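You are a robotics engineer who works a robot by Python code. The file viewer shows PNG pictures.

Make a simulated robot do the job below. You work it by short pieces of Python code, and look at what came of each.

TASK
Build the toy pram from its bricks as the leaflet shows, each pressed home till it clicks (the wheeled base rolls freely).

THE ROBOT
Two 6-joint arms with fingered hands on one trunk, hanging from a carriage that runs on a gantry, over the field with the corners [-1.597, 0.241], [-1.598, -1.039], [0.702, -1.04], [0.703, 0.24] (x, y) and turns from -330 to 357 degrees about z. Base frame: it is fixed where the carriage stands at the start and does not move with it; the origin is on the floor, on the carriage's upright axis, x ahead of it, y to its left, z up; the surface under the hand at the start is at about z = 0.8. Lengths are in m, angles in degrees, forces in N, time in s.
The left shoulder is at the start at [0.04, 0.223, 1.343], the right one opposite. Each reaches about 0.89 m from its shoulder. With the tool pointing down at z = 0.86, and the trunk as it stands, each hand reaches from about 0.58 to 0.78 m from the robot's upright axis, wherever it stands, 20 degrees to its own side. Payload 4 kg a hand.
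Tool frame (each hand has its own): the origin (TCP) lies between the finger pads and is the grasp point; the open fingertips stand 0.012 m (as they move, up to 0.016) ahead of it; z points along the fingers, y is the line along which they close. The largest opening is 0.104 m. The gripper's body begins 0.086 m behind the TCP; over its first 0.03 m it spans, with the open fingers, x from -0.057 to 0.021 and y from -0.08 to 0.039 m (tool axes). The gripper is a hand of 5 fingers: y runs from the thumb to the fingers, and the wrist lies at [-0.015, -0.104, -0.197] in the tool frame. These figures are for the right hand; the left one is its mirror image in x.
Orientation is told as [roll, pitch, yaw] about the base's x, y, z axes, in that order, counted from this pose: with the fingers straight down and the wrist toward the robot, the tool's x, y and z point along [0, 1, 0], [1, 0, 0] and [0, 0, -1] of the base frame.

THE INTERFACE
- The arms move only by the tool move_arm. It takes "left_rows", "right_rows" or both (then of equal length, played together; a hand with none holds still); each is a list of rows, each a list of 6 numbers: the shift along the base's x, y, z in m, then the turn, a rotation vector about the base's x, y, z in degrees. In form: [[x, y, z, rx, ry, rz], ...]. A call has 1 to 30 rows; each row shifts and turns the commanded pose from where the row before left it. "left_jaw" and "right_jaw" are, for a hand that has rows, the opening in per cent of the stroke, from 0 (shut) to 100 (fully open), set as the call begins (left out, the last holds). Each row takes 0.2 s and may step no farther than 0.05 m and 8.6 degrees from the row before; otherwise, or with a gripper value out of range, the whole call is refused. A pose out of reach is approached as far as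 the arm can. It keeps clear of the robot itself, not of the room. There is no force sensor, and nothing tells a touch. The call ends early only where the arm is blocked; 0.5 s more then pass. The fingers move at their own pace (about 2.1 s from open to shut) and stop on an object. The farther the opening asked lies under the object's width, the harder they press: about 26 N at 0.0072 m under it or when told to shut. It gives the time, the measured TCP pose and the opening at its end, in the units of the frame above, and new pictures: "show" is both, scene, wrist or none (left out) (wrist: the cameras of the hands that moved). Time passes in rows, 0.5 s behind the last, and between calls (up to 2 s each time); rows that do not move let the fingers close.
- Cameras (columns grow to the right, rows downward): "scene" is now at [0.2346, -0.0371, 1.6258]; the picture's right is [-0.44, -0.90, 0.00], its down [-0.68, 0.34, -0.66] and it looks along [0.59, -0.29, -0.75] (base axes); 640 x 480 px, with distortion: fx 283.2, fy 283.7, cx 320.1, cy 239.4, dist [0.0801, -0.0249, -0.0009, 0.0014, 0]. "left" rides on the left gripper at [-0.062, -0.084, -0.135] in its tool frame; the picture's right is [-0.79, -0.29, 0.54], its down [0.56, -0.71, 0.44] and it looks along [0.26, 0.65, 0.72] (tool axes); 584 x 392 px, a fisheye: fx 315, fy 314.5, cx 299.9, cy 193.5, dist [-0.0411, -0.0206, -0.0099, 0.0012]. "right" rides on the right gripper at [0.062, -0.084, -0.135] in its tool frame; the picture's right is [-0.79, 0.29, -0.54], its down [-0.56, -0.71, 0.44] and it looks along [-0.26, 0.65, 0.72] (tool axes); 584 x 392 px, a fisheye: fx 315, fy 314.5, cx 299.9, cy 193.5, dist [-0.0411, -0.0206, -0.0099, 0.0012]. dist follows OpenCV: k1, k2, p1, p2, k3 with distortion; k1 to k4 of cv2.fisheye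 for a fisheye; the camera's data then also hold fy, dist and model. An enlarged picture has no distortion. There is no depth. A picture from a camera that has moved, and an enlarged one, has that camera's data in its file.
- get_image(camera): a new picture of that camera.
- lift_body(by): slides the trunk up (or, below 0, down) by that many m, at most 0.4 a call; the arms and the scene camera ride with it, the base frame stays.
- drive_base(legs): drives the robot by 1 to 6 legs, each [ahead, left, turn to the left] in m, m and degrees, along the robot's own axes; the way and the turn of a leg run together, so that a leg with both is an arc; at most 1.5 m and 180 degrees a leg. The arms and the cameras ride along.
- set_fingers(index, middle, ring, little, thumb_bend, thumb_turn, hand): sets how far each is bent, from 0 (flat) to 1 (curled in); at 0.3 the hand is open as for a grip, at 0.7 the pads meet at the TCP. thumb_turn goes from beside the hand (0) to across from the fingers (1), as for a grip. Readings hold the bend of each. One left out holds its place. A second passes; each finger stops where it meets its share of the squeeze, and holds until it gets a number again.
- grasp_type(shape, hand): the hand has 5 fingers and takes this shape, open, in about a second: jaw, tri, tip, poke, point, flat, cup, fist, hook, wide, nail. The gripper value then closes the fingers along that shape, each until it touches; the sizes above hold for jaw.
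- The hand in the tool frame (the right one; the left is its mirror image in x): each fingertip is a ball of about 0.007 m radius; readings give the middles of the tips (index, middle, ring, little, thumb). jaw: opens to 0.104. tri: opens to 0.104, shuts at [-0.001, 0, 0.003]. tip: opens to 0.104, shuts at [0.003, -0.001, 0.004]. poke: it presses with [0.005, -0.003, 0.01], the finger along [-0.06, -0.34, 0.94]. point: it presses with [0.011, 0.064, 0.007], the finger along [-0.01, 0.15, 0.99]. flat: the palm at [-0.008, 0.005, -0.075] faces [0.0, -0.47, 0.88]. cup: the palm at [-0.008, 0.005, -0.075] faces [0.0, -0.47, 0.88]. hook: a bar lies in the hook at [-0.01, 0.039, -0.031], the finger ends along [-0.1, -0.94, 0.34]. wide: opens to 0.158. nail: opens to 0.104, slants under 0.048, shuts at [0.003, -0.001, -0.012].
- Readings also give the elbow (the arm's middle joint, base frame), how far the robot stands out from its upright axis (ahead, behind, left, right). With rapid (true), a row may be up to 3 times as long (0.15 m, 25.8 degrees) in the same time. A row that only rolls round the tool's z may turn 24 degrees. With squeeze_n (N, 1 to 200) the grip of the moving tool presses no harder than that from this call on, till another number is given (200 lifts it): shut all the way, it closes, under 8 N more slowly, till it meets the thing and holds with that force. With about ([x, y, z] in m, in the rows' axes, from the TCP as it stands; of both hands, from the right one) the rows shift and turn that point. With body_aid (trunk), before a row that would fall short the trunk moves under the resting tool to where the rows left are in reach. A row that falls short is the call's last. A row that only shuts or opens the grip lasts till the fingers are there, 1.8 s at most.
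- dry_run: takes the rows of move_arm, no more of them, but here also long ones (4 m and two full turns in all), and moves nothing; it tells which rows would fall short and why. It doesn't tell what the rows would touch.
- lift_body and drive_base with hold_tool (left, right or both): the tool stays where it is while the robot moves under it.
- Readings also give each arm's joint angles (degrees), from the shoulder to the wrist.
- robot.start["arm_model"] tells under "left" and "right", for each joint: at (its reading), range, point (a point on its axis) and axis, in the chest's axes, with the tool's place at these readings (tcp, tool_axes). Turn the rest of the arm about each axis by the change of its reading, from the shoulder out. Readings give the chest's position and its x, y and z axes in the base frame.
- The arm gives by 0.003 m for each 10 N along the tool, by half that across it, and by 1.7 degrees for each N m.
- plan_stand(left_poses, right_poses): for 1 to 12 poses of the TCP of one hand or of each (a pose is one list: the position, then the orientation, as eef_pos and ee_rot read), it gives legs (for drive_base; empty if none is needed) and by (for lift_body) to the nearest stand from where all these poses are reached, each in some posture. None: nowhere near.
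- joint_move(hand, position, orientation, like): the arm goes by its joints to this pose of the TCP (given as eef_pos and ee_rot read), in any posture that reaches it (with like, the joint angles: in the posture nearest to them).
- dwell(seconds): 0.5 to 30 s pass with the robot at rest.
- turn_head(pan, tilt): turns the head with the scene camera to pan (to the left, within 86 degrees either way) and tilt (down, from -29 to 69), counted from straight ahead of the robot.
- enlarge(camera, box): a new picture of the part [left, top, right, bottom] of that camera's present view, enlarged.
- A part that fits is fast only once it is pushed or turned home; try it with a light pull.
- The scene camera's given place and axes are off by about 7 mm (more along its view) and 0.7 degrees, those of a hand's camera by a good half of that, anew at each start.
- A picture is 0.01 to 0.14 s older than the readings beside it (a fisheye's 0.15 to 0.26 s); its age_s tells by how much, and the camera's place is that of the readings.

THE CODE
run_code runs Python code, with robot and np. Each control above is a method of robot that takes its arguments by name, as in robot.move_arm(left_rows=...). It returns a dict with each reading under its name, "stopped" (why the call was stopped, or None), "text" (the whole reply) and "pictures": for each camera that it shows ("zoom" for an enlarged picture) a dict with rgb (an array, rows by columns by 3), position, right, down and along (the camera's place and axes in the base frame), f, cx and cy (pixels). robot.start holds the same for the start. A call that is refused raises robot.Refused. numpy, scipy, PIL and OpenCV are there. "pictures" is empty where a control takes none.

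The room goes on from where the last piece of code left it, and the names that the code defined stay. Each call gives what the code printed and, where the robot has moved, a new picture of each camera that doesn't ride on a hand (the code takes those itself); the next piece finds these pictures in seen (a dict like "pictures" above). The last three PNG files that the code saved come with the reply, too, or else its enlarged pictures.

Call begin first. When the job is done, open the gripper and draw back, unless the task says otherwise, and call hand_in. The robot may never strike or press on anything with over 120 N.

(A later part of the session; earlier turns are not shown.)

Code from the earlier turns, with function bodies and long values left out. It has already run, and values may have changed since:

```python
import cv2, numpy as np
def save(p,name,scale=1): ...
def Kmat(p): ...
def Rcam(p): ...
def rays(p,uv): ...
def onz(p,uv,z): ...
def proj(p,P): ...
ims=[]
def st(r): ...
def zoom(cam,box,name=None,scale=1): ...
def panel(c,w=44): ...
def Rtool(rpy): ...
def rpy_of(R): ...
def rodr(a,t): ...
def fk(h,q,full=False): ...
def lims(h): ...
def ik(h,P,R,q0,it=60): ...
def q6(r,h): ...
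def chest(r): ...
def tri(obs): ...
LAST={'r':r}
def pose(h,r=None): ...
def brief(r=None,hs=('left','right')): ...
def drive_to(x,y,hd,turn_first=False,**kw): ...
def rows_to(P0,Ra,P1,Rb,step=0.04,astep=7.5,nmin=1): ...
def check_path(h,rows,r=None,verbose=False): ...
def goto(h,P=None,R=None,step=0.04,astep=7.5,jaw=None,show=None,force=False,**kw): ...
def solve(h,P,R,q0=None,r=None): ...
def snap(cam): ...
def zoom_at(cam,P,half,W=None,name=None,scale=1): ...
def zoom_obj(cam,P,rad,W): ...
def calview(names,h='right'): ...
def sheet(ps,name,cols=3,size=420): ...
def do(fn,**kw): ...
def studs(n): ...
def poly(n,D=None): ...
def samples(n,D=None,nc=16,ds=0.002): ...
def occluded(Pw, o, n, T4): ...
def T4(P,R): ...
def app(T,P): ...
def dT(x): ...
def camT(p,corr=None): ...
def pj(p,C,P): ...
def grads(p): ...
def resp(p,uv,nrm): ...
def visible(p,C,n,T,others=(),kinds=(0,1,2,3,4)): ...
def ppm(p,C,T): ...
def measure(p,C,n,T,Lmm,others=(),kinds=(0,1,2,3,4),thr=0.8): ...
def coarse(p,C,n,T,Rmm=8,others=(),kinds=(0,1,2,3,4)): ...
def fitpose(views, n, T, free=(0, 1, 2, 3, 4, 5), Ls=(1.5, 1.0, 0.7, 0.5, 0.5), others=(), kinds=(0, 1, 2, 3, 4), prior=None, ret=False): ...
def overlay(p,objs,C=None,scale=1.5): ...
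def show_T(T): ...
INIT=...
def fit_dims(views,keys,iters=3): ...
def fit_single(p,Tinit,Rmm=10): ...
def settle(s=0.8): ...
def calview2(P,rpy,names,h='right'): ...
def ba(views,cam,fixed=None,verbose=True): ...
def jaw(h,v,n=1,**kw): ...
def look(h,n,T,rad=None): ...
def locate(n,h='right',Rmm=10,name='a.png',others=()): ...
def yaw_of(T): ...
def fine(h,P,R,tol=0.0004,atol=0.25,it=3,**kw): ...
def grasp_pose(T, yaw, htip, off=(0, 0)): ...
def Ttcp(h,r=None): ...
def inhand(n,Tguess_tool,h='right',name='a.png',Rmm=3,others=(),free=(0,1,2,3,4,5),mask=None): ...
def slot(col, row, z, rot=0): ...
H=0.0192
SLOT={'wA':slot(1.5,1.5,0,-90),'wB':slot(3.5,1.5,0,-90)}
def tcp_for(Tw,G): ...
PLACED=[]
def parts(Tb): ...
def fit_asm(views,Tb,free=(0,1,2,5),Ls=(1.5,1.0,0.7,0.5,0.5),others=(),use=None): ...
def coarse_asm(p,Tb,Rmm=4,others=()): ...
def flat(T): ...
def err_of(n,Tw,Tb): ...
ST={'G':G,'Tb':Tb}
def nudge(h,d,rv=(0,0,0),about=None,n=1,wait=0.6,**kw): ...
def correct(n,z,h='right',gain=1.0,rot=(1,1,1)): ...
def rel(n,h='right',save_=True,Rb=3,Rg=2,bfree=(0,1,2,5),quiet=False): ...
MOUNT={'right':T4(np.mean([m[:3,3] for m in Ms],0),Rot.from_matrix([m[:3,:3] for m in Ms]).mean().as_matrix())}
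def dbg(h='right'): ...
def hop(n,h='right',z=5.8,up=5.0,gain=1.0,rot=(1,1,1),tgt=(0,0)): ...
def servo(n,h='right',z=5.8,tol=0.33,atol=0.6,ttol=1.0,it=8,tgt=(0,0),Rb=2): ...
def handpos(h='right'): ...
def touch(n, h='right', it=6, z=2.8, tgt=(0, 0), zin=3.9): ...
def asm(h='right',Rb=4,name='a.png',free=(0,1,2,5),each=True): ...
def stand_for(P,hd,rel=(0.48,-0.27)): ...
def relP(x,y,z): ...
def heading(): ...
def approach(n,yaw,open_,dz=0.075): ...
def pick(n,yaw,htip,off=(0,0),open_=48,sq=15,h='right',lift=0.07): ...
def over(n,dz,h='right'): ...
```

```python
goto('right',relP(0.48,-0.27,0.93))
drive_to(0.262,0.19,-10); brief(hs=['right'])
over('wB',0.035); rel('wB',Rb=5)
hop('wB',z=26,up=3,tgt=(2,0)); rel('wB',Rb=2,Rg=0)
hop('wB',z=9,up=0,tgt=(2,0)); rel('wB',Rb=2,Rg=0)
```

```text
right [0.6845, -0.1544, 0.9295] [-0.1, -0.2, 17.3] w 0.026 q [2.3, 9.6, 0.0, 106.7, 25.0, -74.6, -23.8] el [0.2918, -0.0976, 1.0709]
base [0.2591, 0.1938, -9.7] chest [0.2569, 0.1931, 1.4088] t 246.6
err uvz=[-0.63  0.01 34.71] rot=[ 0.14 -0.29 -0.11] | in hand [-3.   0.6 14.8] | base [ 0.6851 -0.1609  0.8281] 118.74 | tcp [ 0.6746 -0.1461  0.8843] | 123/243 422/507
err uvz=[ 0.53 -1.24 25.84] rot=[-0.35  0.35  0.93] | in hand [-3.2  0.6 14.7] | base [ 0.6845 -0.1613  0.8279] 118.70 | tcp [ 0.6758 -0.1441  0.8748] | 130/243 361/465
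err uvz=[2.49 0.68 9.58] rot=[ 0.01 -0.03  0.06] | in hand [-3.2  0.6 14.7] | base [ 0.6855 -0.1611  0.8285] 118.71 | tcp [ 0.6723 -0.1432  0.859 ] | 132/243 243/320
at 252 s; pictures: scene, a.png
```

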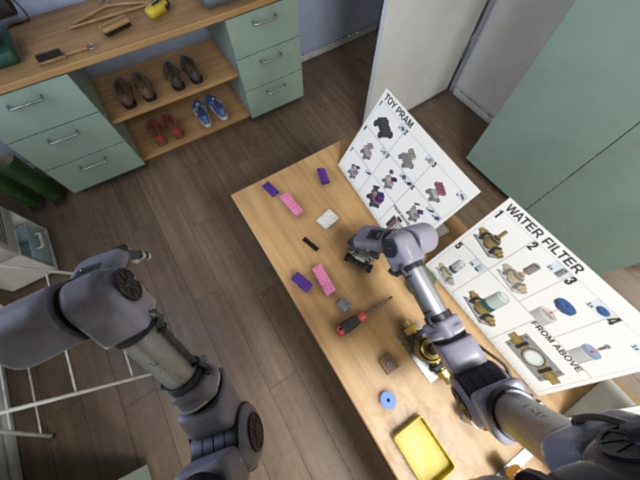

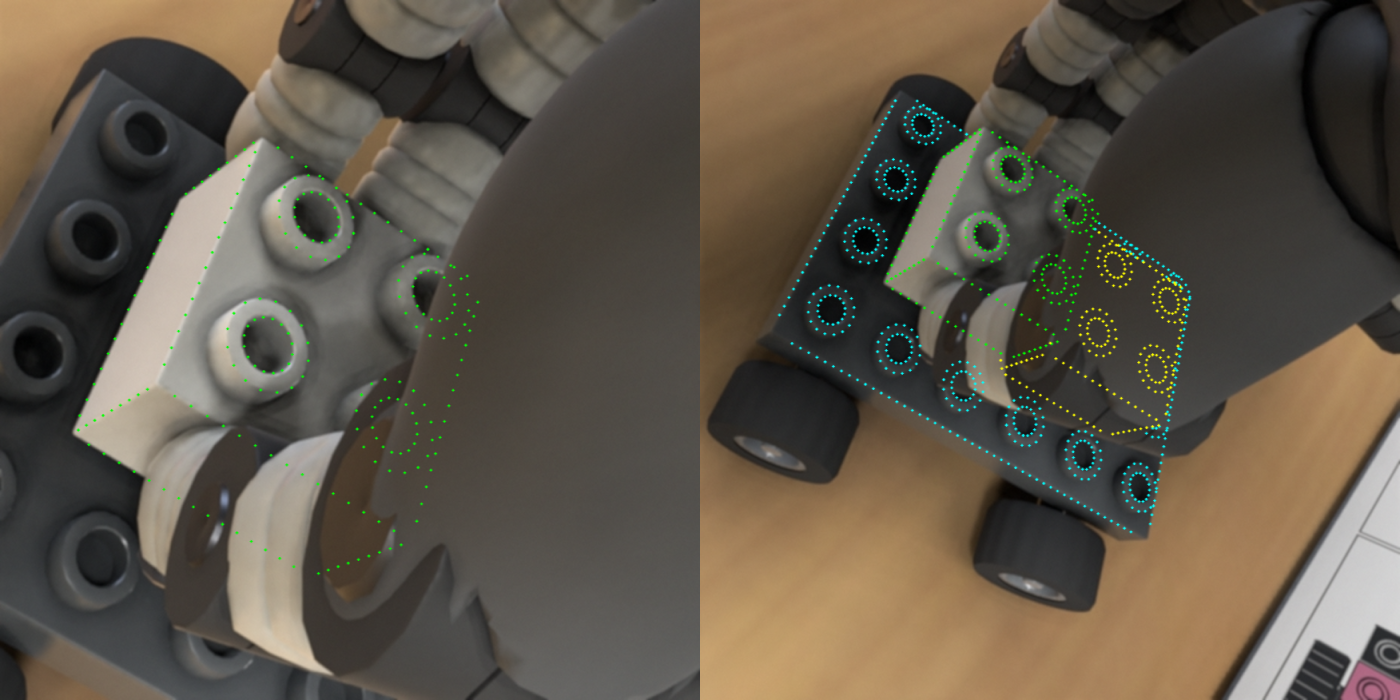

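```python
ST.pop('zc',None)
print(touch('wB',it=5,tgt=(0.1,0),zin=4.0))
```

```text
err uvz=[-0.48  0.47  3.7 ] rot=[-0.26 -0.15  0.06] | in hand [-3.2  0.6 14.5] | base [ 0.6856 -0.162   0.8283] 118.68 | tcp [ 0.6748 -0.1464  0.8531] | 130/243 221/299
True
at 254 s; pictures: scene, a.png
```

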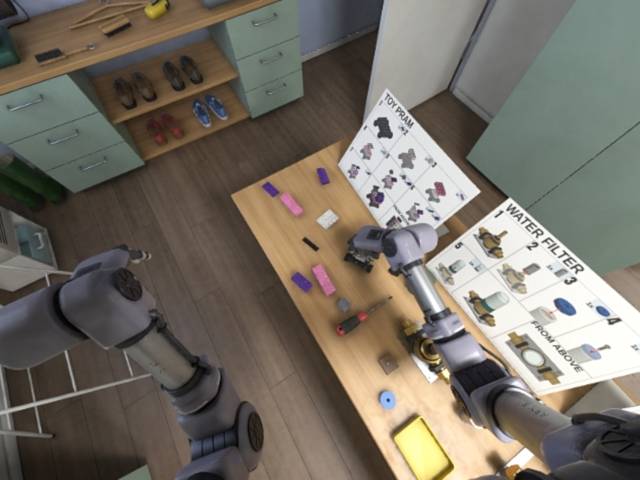

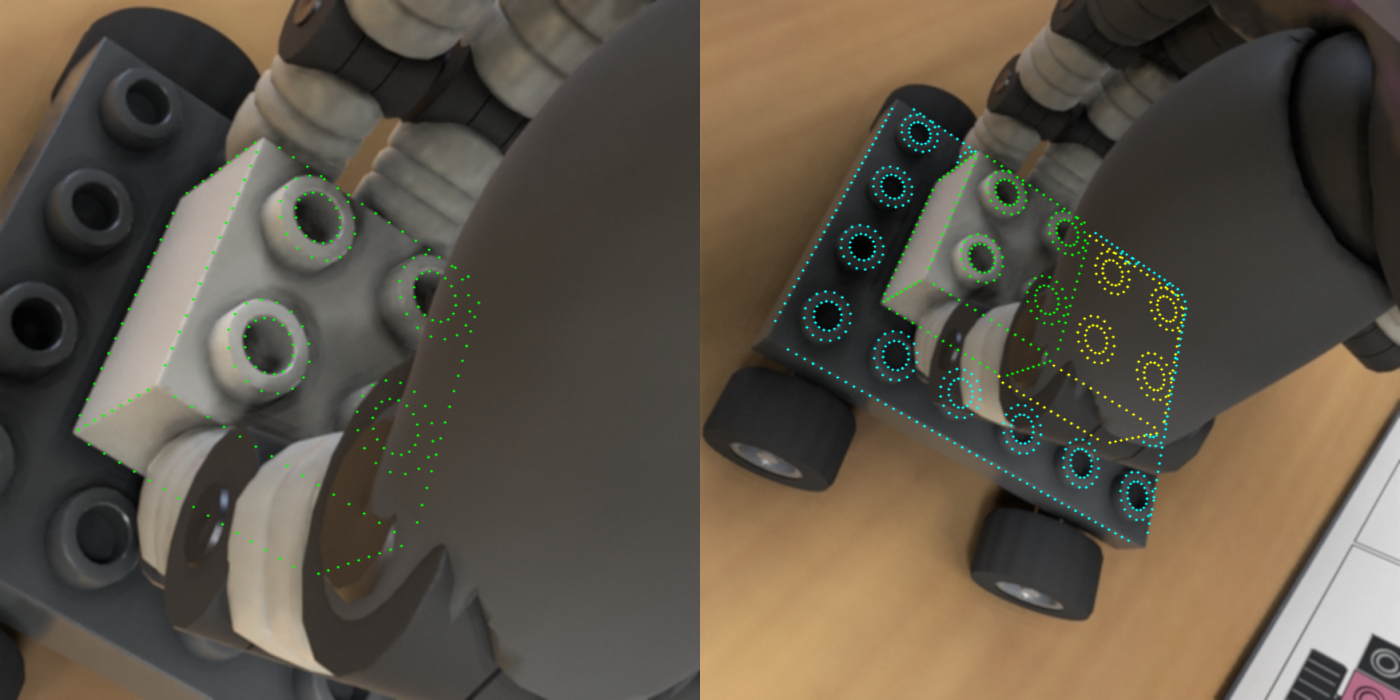

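```python
def press(n,steps,dz=2.0,h='right',stop=None,bfree=(0,1,2,5)):
    for i in range(steps):
        nudge(h,[0,0,-dz/1000]); ST['zc']=ST.get('zc',ST['e'][2])-dz
        print('zc %.1f'%ST['zc'],end=' '); e=rel(n,h,save_=True,Rb=2,Rg=0,bfree=bfree)
        if stop is not None and e[2]<stop: break
jaw('right',0,2,squeeze_n=20)
press('wB',4,stop=0.6)
```

```text
zc 0.8 err uvz=[-0.13 -0.4   2.65] rot=[-0.19  0.25  0.11] | in hand [-3.1  0.6 14.5] | base [ 0.6848 -0.1631  0.8288] 118.25 | tcp [ 0.6751 -0.1456  0.8524] | 131/243 231/308
zc -1.2 err uvz=[-0.06 -0.3   2.45] rot=[-0.19  0.99  0.25] | in hand [-3.5  0.3 14.1] | base [ 0.6839 -0.1634  0.8281] 118.25 | tcp [ 0.675  -0.1472  0.8522] | 133/244 228/310
zc -3.2 err uvz=[-0.27 -0.44  1.54] rot=[-0.23  3.11  0.3 ] | in hand [-4.1  0.3 13.8] | base [ 0.6852 -0.1649  0.8282] 118.25 | tcp [ 0.6754 -0.1473  0.8505] | 133/245 228/319
zc -5.2 err uvz=[-0.24 -0.41 -0.1 ] rot=[0.08 1.16 0.38] | in hand [-3.6  0.2 13.9] | base [ 0.6851 -0.1638  0.8277] 118.36 | tcp [ 0.6757 -0.1473  0.8493] | 131/243 230/330
at 260 s; pictures: scene, a.png
```

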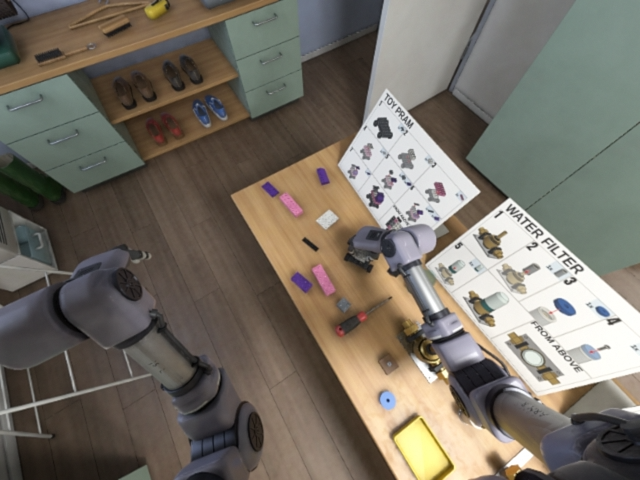

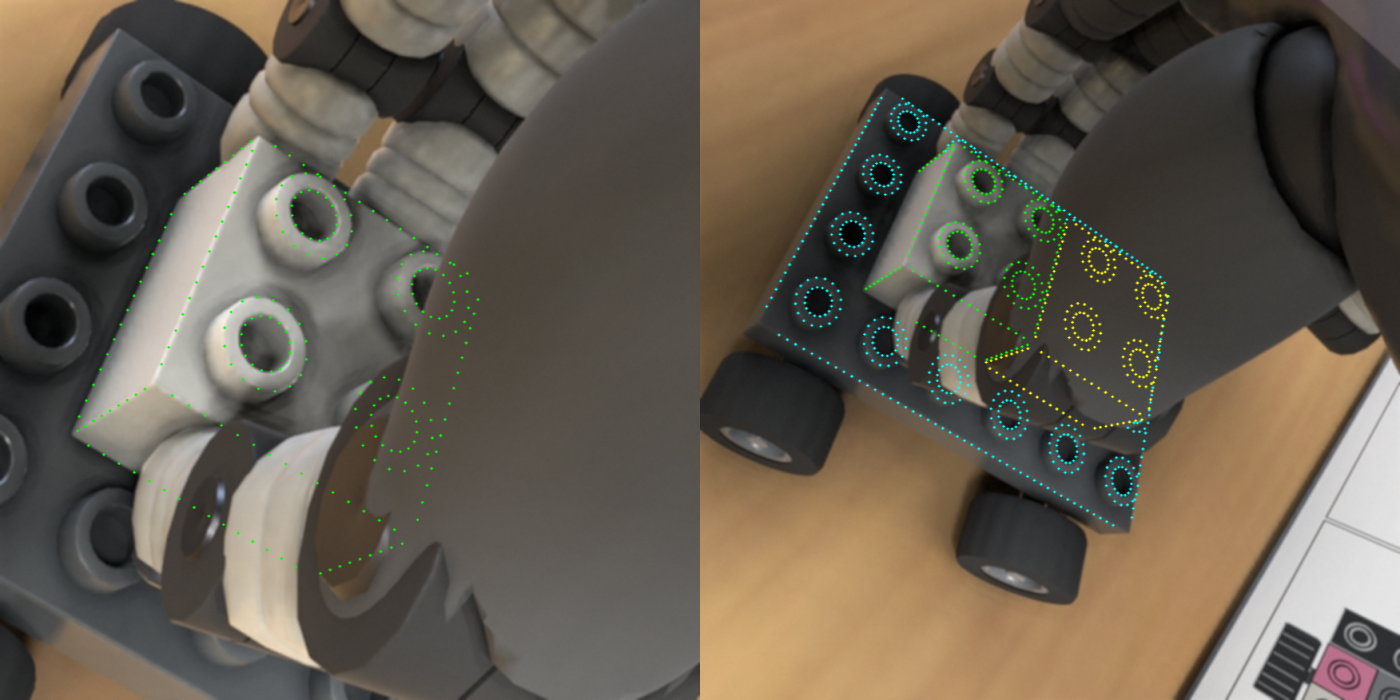

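```python
press('wB',2,dz=2.5)
def release(n,open_,h='right',up=0.06,unload=None):
    u=(-ST['zc']-1.0) if unload is None else unload
    nudge(h,[0,0,u/1000],n=max(2,int(u/3))); 
    jaw(h,open_,1); jaw(h,open_,3)
    goto(h,pose(h)[0]+[0,0,up],step=0.012); settle()
    if n not in PLACED: PLACED.append(n)
release('wB',48)
goto('right',app(ST['Tb'],[-0.015,0,0.085]),[0,0,25]); settle(); asm()
```

```text
zc -7.7 err uvz=[-0.17 -0.42 -0.18] rot=[0.03 0.66 0.38] | in hand [-3.4  0.1 13.8] | base [ 0.6854 -0.1657  0.8291] 118.20 | tcp [ 0.6767 -0.1481  0.8493] | 136/243 234/311
zc -10.2 err uvz=[-0.24 -0.48 -0.37] rot=[0.01 0.44 0.4 ] | in hand [-3.4  0.2 13.6] | base [ 0.6856 -0.166   0.8291] 118.22 | tcp [ 0.6772 -0.1483  0.8488] | 128/243 230/319
asm p=[ 0.6848 -0.1627  0.8278] rpy=[  0.     0.   118.47] {'n': 952, 'inl': 760, 'med': 0.11}
    base dz -0.10 [ 0.07 -0.12 -0.  ] 452 607
    wA dz 0.22 [-0.35  0.04 -0.  ] 182 222
    wB dz 0.13 [ 0.22 -0.21  0.  ] 141 245
at 270 s; pictures: scene, a.png
```

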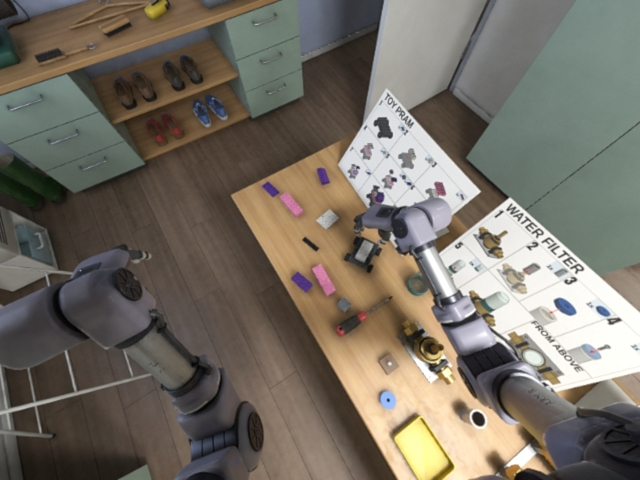

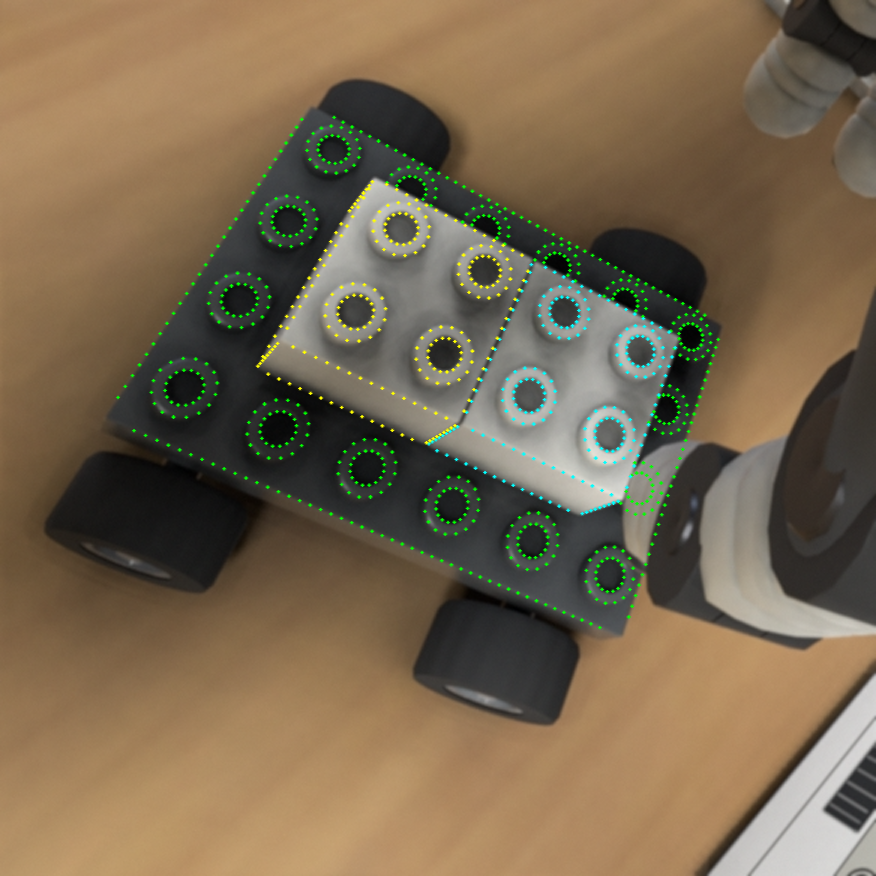

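```python
SLOT.update(pinkB=slot(2.5,0.5,H,0),pinkA=slot(2.5,2.5,H,0))
goto('right',relP(0.48,-0.27,0.95))
b=stand_for(INIT['pinkB'][:3,3],15); print(b)
drive_to(b[0],b[1],15); brief()
print(solve('right',INIT['pinkB'][:3,3]+[0,0,0.017],[0,0,97]))
T=approach('pinkB',97,48)
```

```text
[0.4398 0.0765]
left [0.8585, 0.4158, 1.1293] [0.0, 0.0, 14.2] w 0.1037 q [20.3, -11.8, 0.0, 123.7, -11.7, -106.3, -6.8] el [0.5826, 0.2681, 1.1038]
right [0.9695, -0.07, 0.9513] [-0.1, 0.3, 48.7] w 0.05 q [4.2, 12.2, 0.0, 108.6, 30.9, -80.1, -28.4] el [0.6008, -0.1883, 1.0764]
base [0.4387, 0.0734, 14.2] chest [0.4374, 0.073, 1.409] t 273.9
(array([ 21.1972,  10.624 ,  64.5282,  47.0388, -85.3384, -90.2529]), np.float64(1.7262336755520628e-06), array([[ 0.5135, -0.0649,  1.409 ],
       [ 0.5308, -0.1334,  1.409 ],
       [ 0.6923, -0.1582,  1.1047],
       [ 0.7884, -0.1472,  1.0684],
       [ 1.0008, -0.1619,  1.0165],
       [ 0.9968, -0.1291,  0.9726]]))
pinkB p=[ 0.9725 -0.0612  0.8013] rpy=[0.   0.   6.25] {'n': 501, 'nvis': 577, 'inl': 475, 'med': 0.05849754845252905}
at 277 s; pictures: scene, a.png
```

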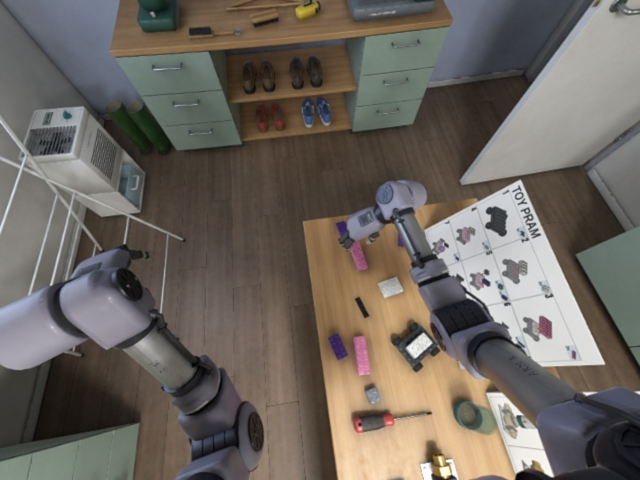

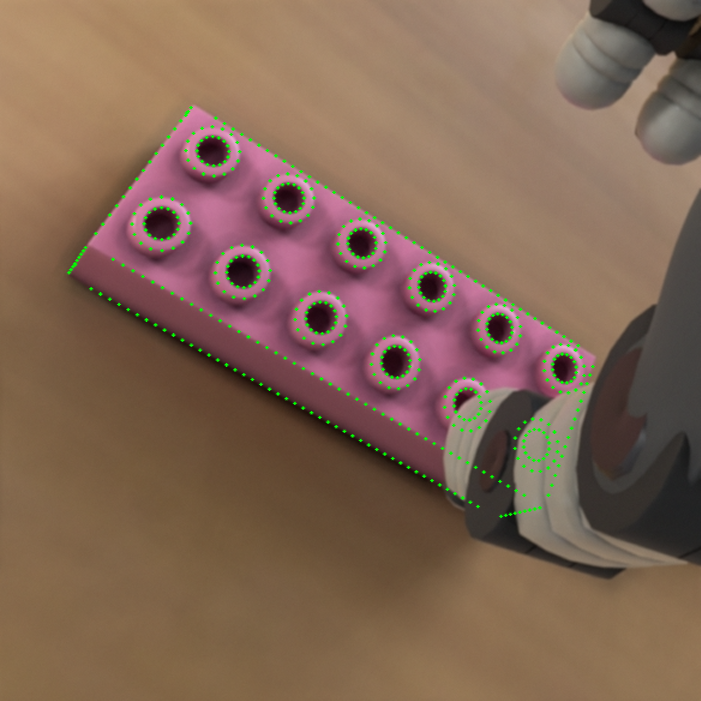

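```python
SLOT['pinkB']=slot(2.5,0.5,H,180)
pick('pinkB',96.25,0.0135,sq=16)
goto('right',relP(0.48,-0.27,0.94),[0,0,heading()+40])
drive_to(0.262,0.19,-10); brief(hs=['right'])
over('pinkB',0.025); rel('pinkB',Rb=5)
```

```text
pinkB p=[ 0.9735 -0.0605  0.8024] rpy=[0.   0.   6.21] {'n': 381, 'nvis': 597, 'inl': 352, 'med': 0.060577986465692964}
at grasp [ 0.4 -0.8 -0.3]
width 0.0257 [[  7.3  19.7   4. ]
 [ -9.5  19.    3.6]
 [ -1.1 -22.    3.1]]
width 0.0258
inhand pinkB world p=[ 0.9729 -0.0601  0.8722] rpy=[-0.63 -0.56  4.75] tool [ 0.1 -0.3 16.1] {'n': 344, 'nvis': 591, 'inl': 307, 'med': 0.08183319789364943}
right [0.6854, -0.1609, 0.9395] [0.1, 0.0, 29.8] w 0.0251 q [4.6, 13.7, 0.0, 106.5, 35.7, -79.9, -34.0] el [0.3056, -0.1272, 1.0794]
base [0.2635, 0.1932, -10.5] chest [0.2626, 0.191, 1.4091] t 289.2
err uvz=[-1.    1.6  25.58] rot=[0.29 0.18 1.07] | in hand [-0.4  0.1 16.1] | base [ 0.6847 -0.1626  0.828 ] 118.29 | tcp [ 0.6974 -0.1567  0.8954] | 298/594 502/644
at 291 s; pictures: scene, b.png, a.png
```

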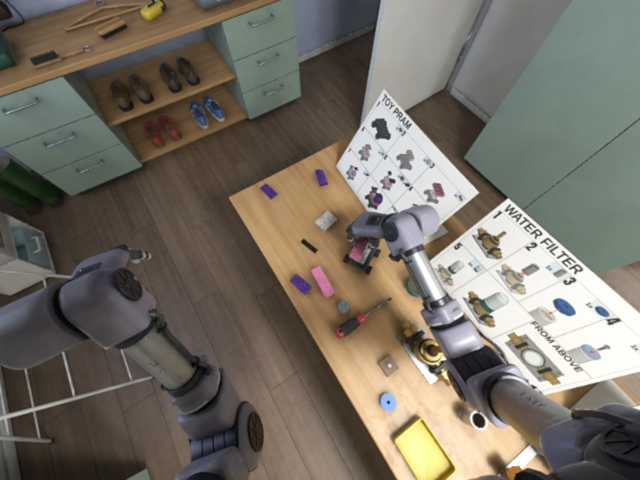

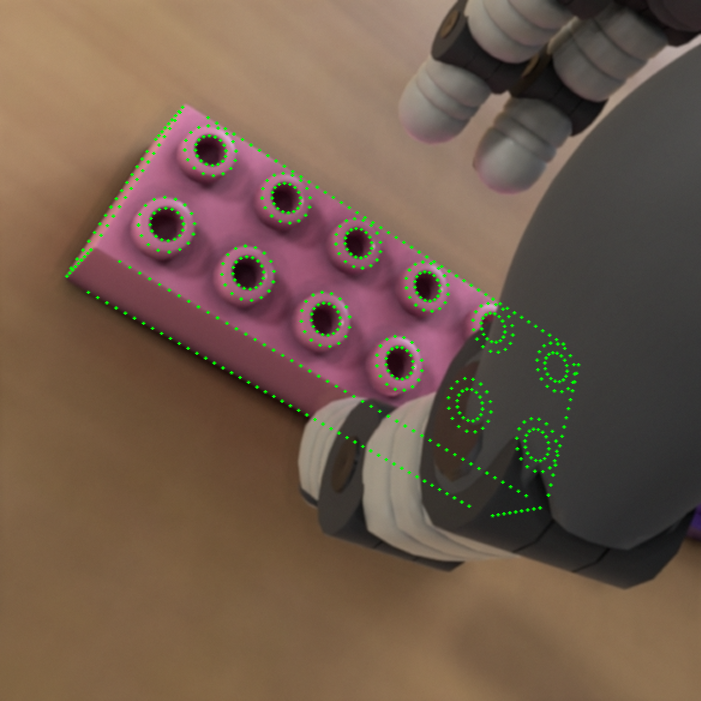

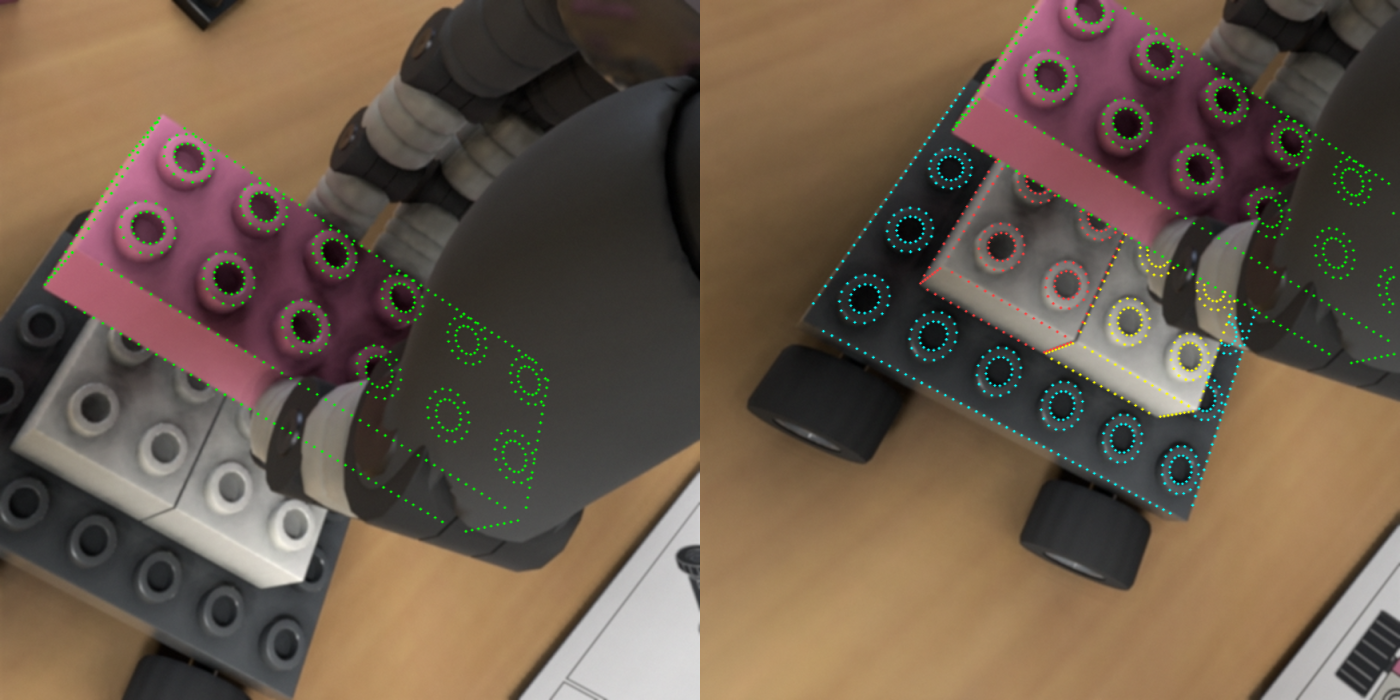

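```python
hop('pinkB',z=8,up=0); rel('pinkB',Rb=2,Rg=0)
ST.pop('zc',None)
print(touch('pinkB',it=5,zin=4.0))
```

```text
err uvz=[ 0.88 -1.06  7.75] rot=[ 0.25 -1.37  0.14] | in hand [-0.1 -0.  16.2] | base [ 0.6842 -0.1624  0.8291] 118.22 | tcp [ 0.698  -0.155   0.8776] | 312/590 451/555
err uvz=[ 0.22 -0.16  3.7 ] rot=[ 0.03 -0.09  0.14] | in hand [ 0.   0.1 16. ] | base [ 0.6855 -0.1627  0.8277] 118.22 | tcp [ 0.699  -0.1568  0.874 ] | 306/590 402/514
True
at 296 s; pictures: scene, a.png
```

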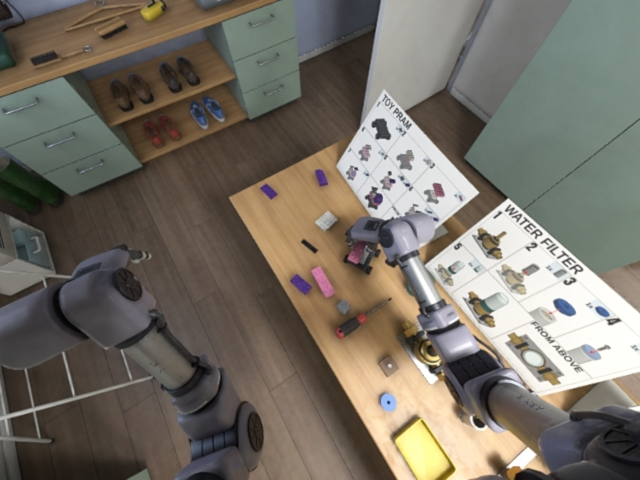

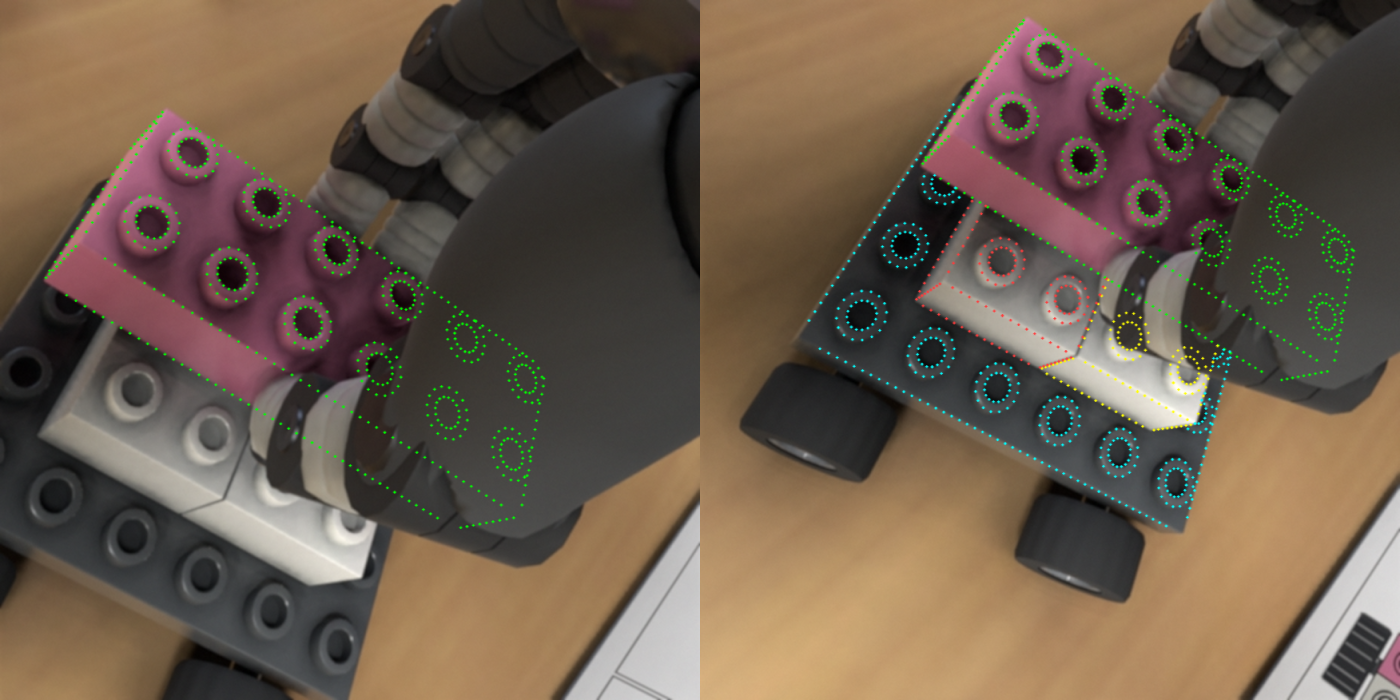

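```python
jaw('right',0,2,squeeze_n=22)
press('pinkB',5,stop=0.5)
```

```text
zc 0.8 err uvz=[ 0.2  -0.16  3.09] rot=[ 0.95 -0.15  0.11] | in hand [ 0.1  0.2 15.5] | base [ 0.6847 -0.1637  0.8285] 118.15 | tcp [ 0.6977 -0.1563  0.8724] | 299/585 423/524
zc -1.2 err uvz=[ 0.06 -0.25  2.58] rot=[1.43 0.07 0.01] | in hand [ 0.1 -0.1 15.2] | base [ 0.6843 -0.163   0.8279] 118.19 | tcp [ 0.698  -0.1565  0.8725] | 299/585 412/519
zc -3.2 err uvz=[ 0.11 -0.09  1.75] rot=[ 1.63  1.71 -0.01] | in hand [-0.3 -0.3 15. ] | base [ 0.6856 -0.1653  0.8279] 118.16 | tcp [ 0.6998 -0.156   0.8715] | 288/585 416/520
zc -5.2 err uvz=[ 0.12 -0.03  0.02] rot=[ 1.52 -0.03  0.01] | in hand [ 0.1 -0.4 14.9] | base [ 0.6862 -0.1647  0.8292] 118.14 | tcp [ 0.6991 -0.1575  0.869 ] | 287/583 414/505
at 301 s; pictures: scene, a.png
```

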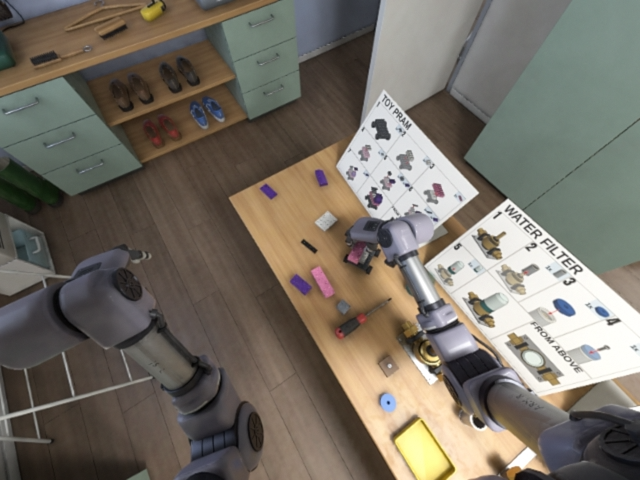

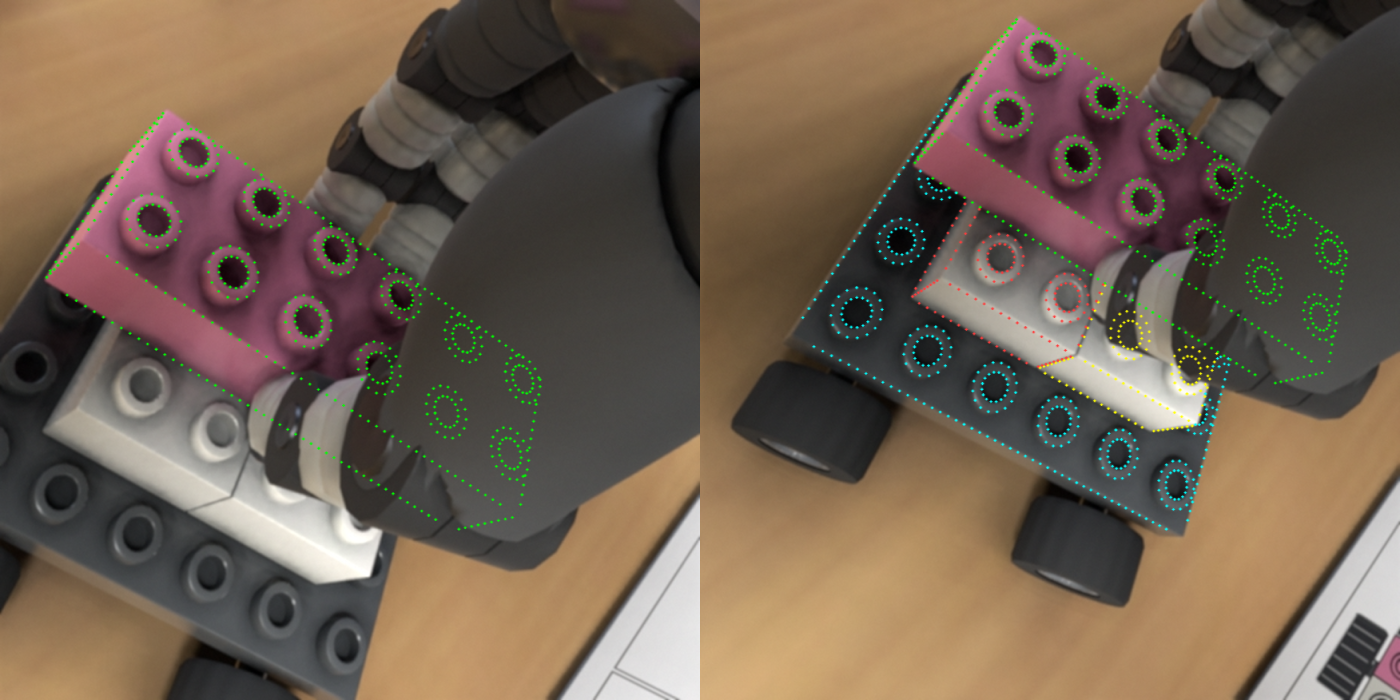

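```python
def turn_about(n,rv,dz=0,h='right'):
    Rb=ST['Tb'][:3,:3]; nudge(h,[0,0,-dz/1000],Rb@np.array(rv,float),about=ST['T'][:3,3]-pose(h)[0],n=2); ST['zc']-=dz
    print('zc %.1f'%ST['zc'],end=' '); return rel(n,h,Rb=2,Rg=0)
turn_about('pinkB',[-2,0,0],2)
press('pinkB',1,dz=2.5)
```

```text
zc -7.2 err uvz=[ 0.08 -0.08 -0.04] rot=[1.25 0.02 0.02] | in hand [ 0.1 -0.6 14.5] | base [ 0.6859 -0.1649  0.8298] 118.20 | tcp [ 0.6989 -0.1579  0.8686] | 285/581 401/498
zc -9.7 err uvz=[ 0.05 -0.02 -0.12] rot=[ 1.49 -0.03  0.02] | in hand [-0.  -0.8 14.2] | base [ 0.6866 -0.1656  0.828 ] 118.20 | tcp [ 0.6998 -0.1593  0.8686] | 286/580 400/501
at 304 s; pictures: scene, a.png
```

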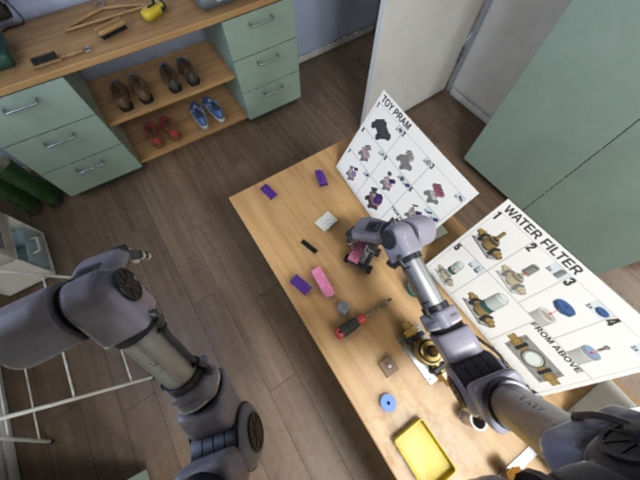

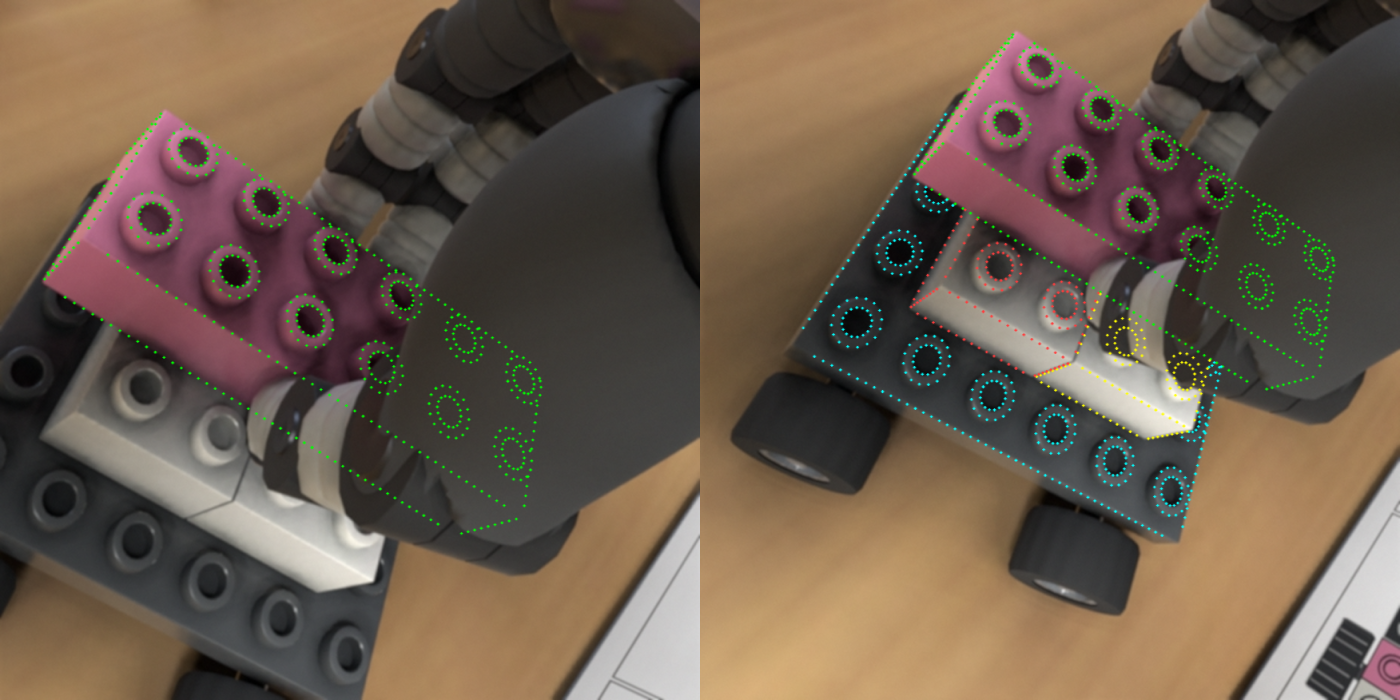

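```python
release('pinkB',48)
goto('right',app(ST['Tb'],[-0.02,0,0.10]),[0,0,25]); settle(); asm()
```

```text
asm p=[ 0.6852 -0.1631  0.8282] rpy=[  0.     0.   118.22] {'n': 1064, 'inl': 906, 'med': 0.094}
    base dz -0.02 [-0.28 -0.15  0.  ] 274 356
    wA dz 0.01 [-0.58 -0.   -0.  ] 99 128
    wB dz 0.11 [0.59 0.08 0.  ] 90 139
    pinkB dz 0.03 [0.3  0.02 0.  ] 453 574
at 312 s; pictures: scene, a.png
```

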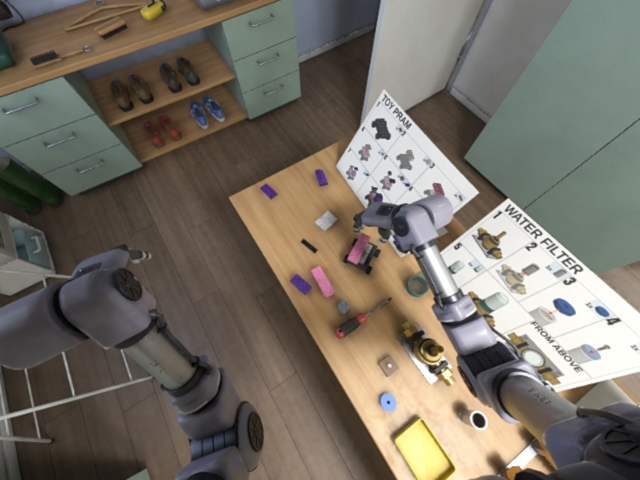

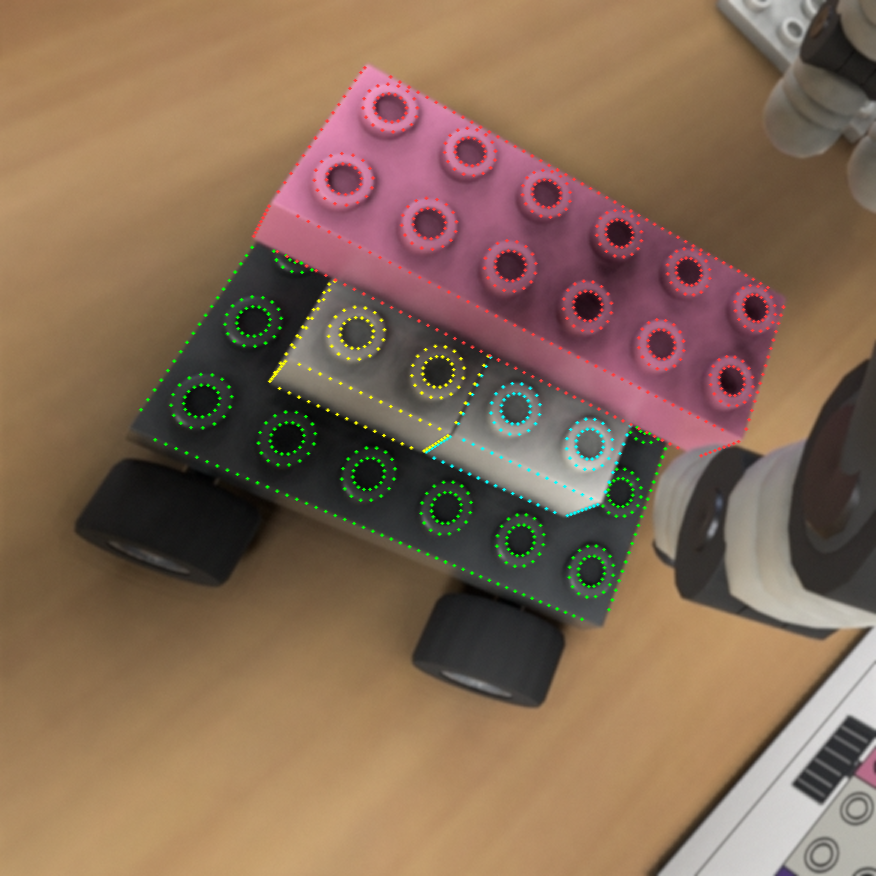

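```python
SLOT['pinkA']=slot(2.5,2.5,H,180)
goto('right',relP(0.48,-0.27,0.95),[0,0,heading()+10],jaw=100)
b=stand_for(INIT['pinkA'][:3,3],8); print(b)
drive_to(b[0],b[1],8); brief(hs=['right'])
T=approach('pinkA',-3.7,100)
print(LAST['r']['right_fingertips'])
```

```text
[0.1698 0.1902]
right [0.6817, -0.0143, 0.9487] [0.0, -0.2, 18.0] w 0.0982 q [1.1, 3.9, 0.0, 110.4, 9.6, -74.7, -8.4] el [0.2779, -0.0488, 1.0655]
base [0.1699, 0.1865, 7.7] chest [0.1705, 0.1885, 1.4077] t 315.3
pinkA p=[ 0.6828 -0.0105  0.8037] rpy=[ 0.    0.   -3.69] {'n': 563, 'nvis': 597, 'inl': 525, 'med': 0.07003095167108955}
[[0.0113, 0.057, 0.0042], [-0.0098, 0.0585, 0.0039], [-0.0257, -0.0071, -0.0561], [-0.0419, -0.0103, -0.0622], [0.0008, -0.0594, 0.0018]]
at 319 s; pictures: scene, a.png
```

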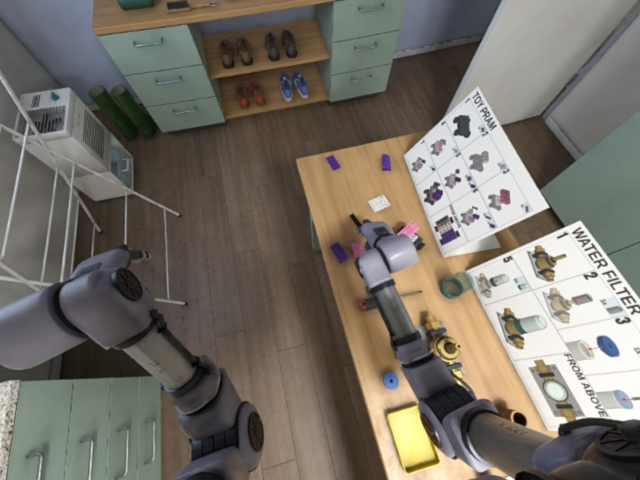

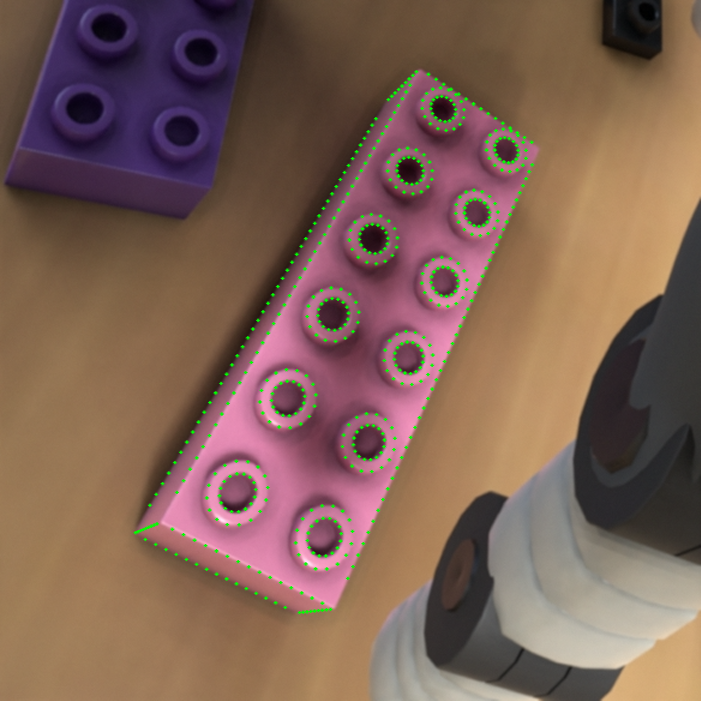

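```python
r=do('set_fingers',index=0.25,middle=0.25,thumb_bend=0.25,hand='right'); r=settle(0.5); print(np.array(r['right_fingertips'])*1000,r['right_bend'],r['right_shape'])
Pg,Rg=grasp_pose(INIT['pinkA'],-3.69,0.012,(0,-0.0015))
goto('right',Pg+[0,0,0.025],Rg); settle(0.5)
T2,p=locate('pinkA',Rmm=3,name='b.png'); save(snap('right'),'a.png',1.5)
```

```text
[[ 11.9  66.9  -0.4]
 [ -9.5  67.4   2.5]
 [-25.7  -7.1 -56.1]
 [-41.9 -10.3 -62.2]
 [  0.1 -64.   -0.2]] [0.26, 0.25, 0.95, 0.96, 0.29, 0.98] fingers
pinkA p=[ 0.6826 -0.0116  0.8024] rpy=[ 0.    0.   -3.57] {'n': 487, 'nvis': 594, 'inl': 421, 'med': 0.07737852840197906}
at 323 s; pictures: scene, b.png, a.png
```

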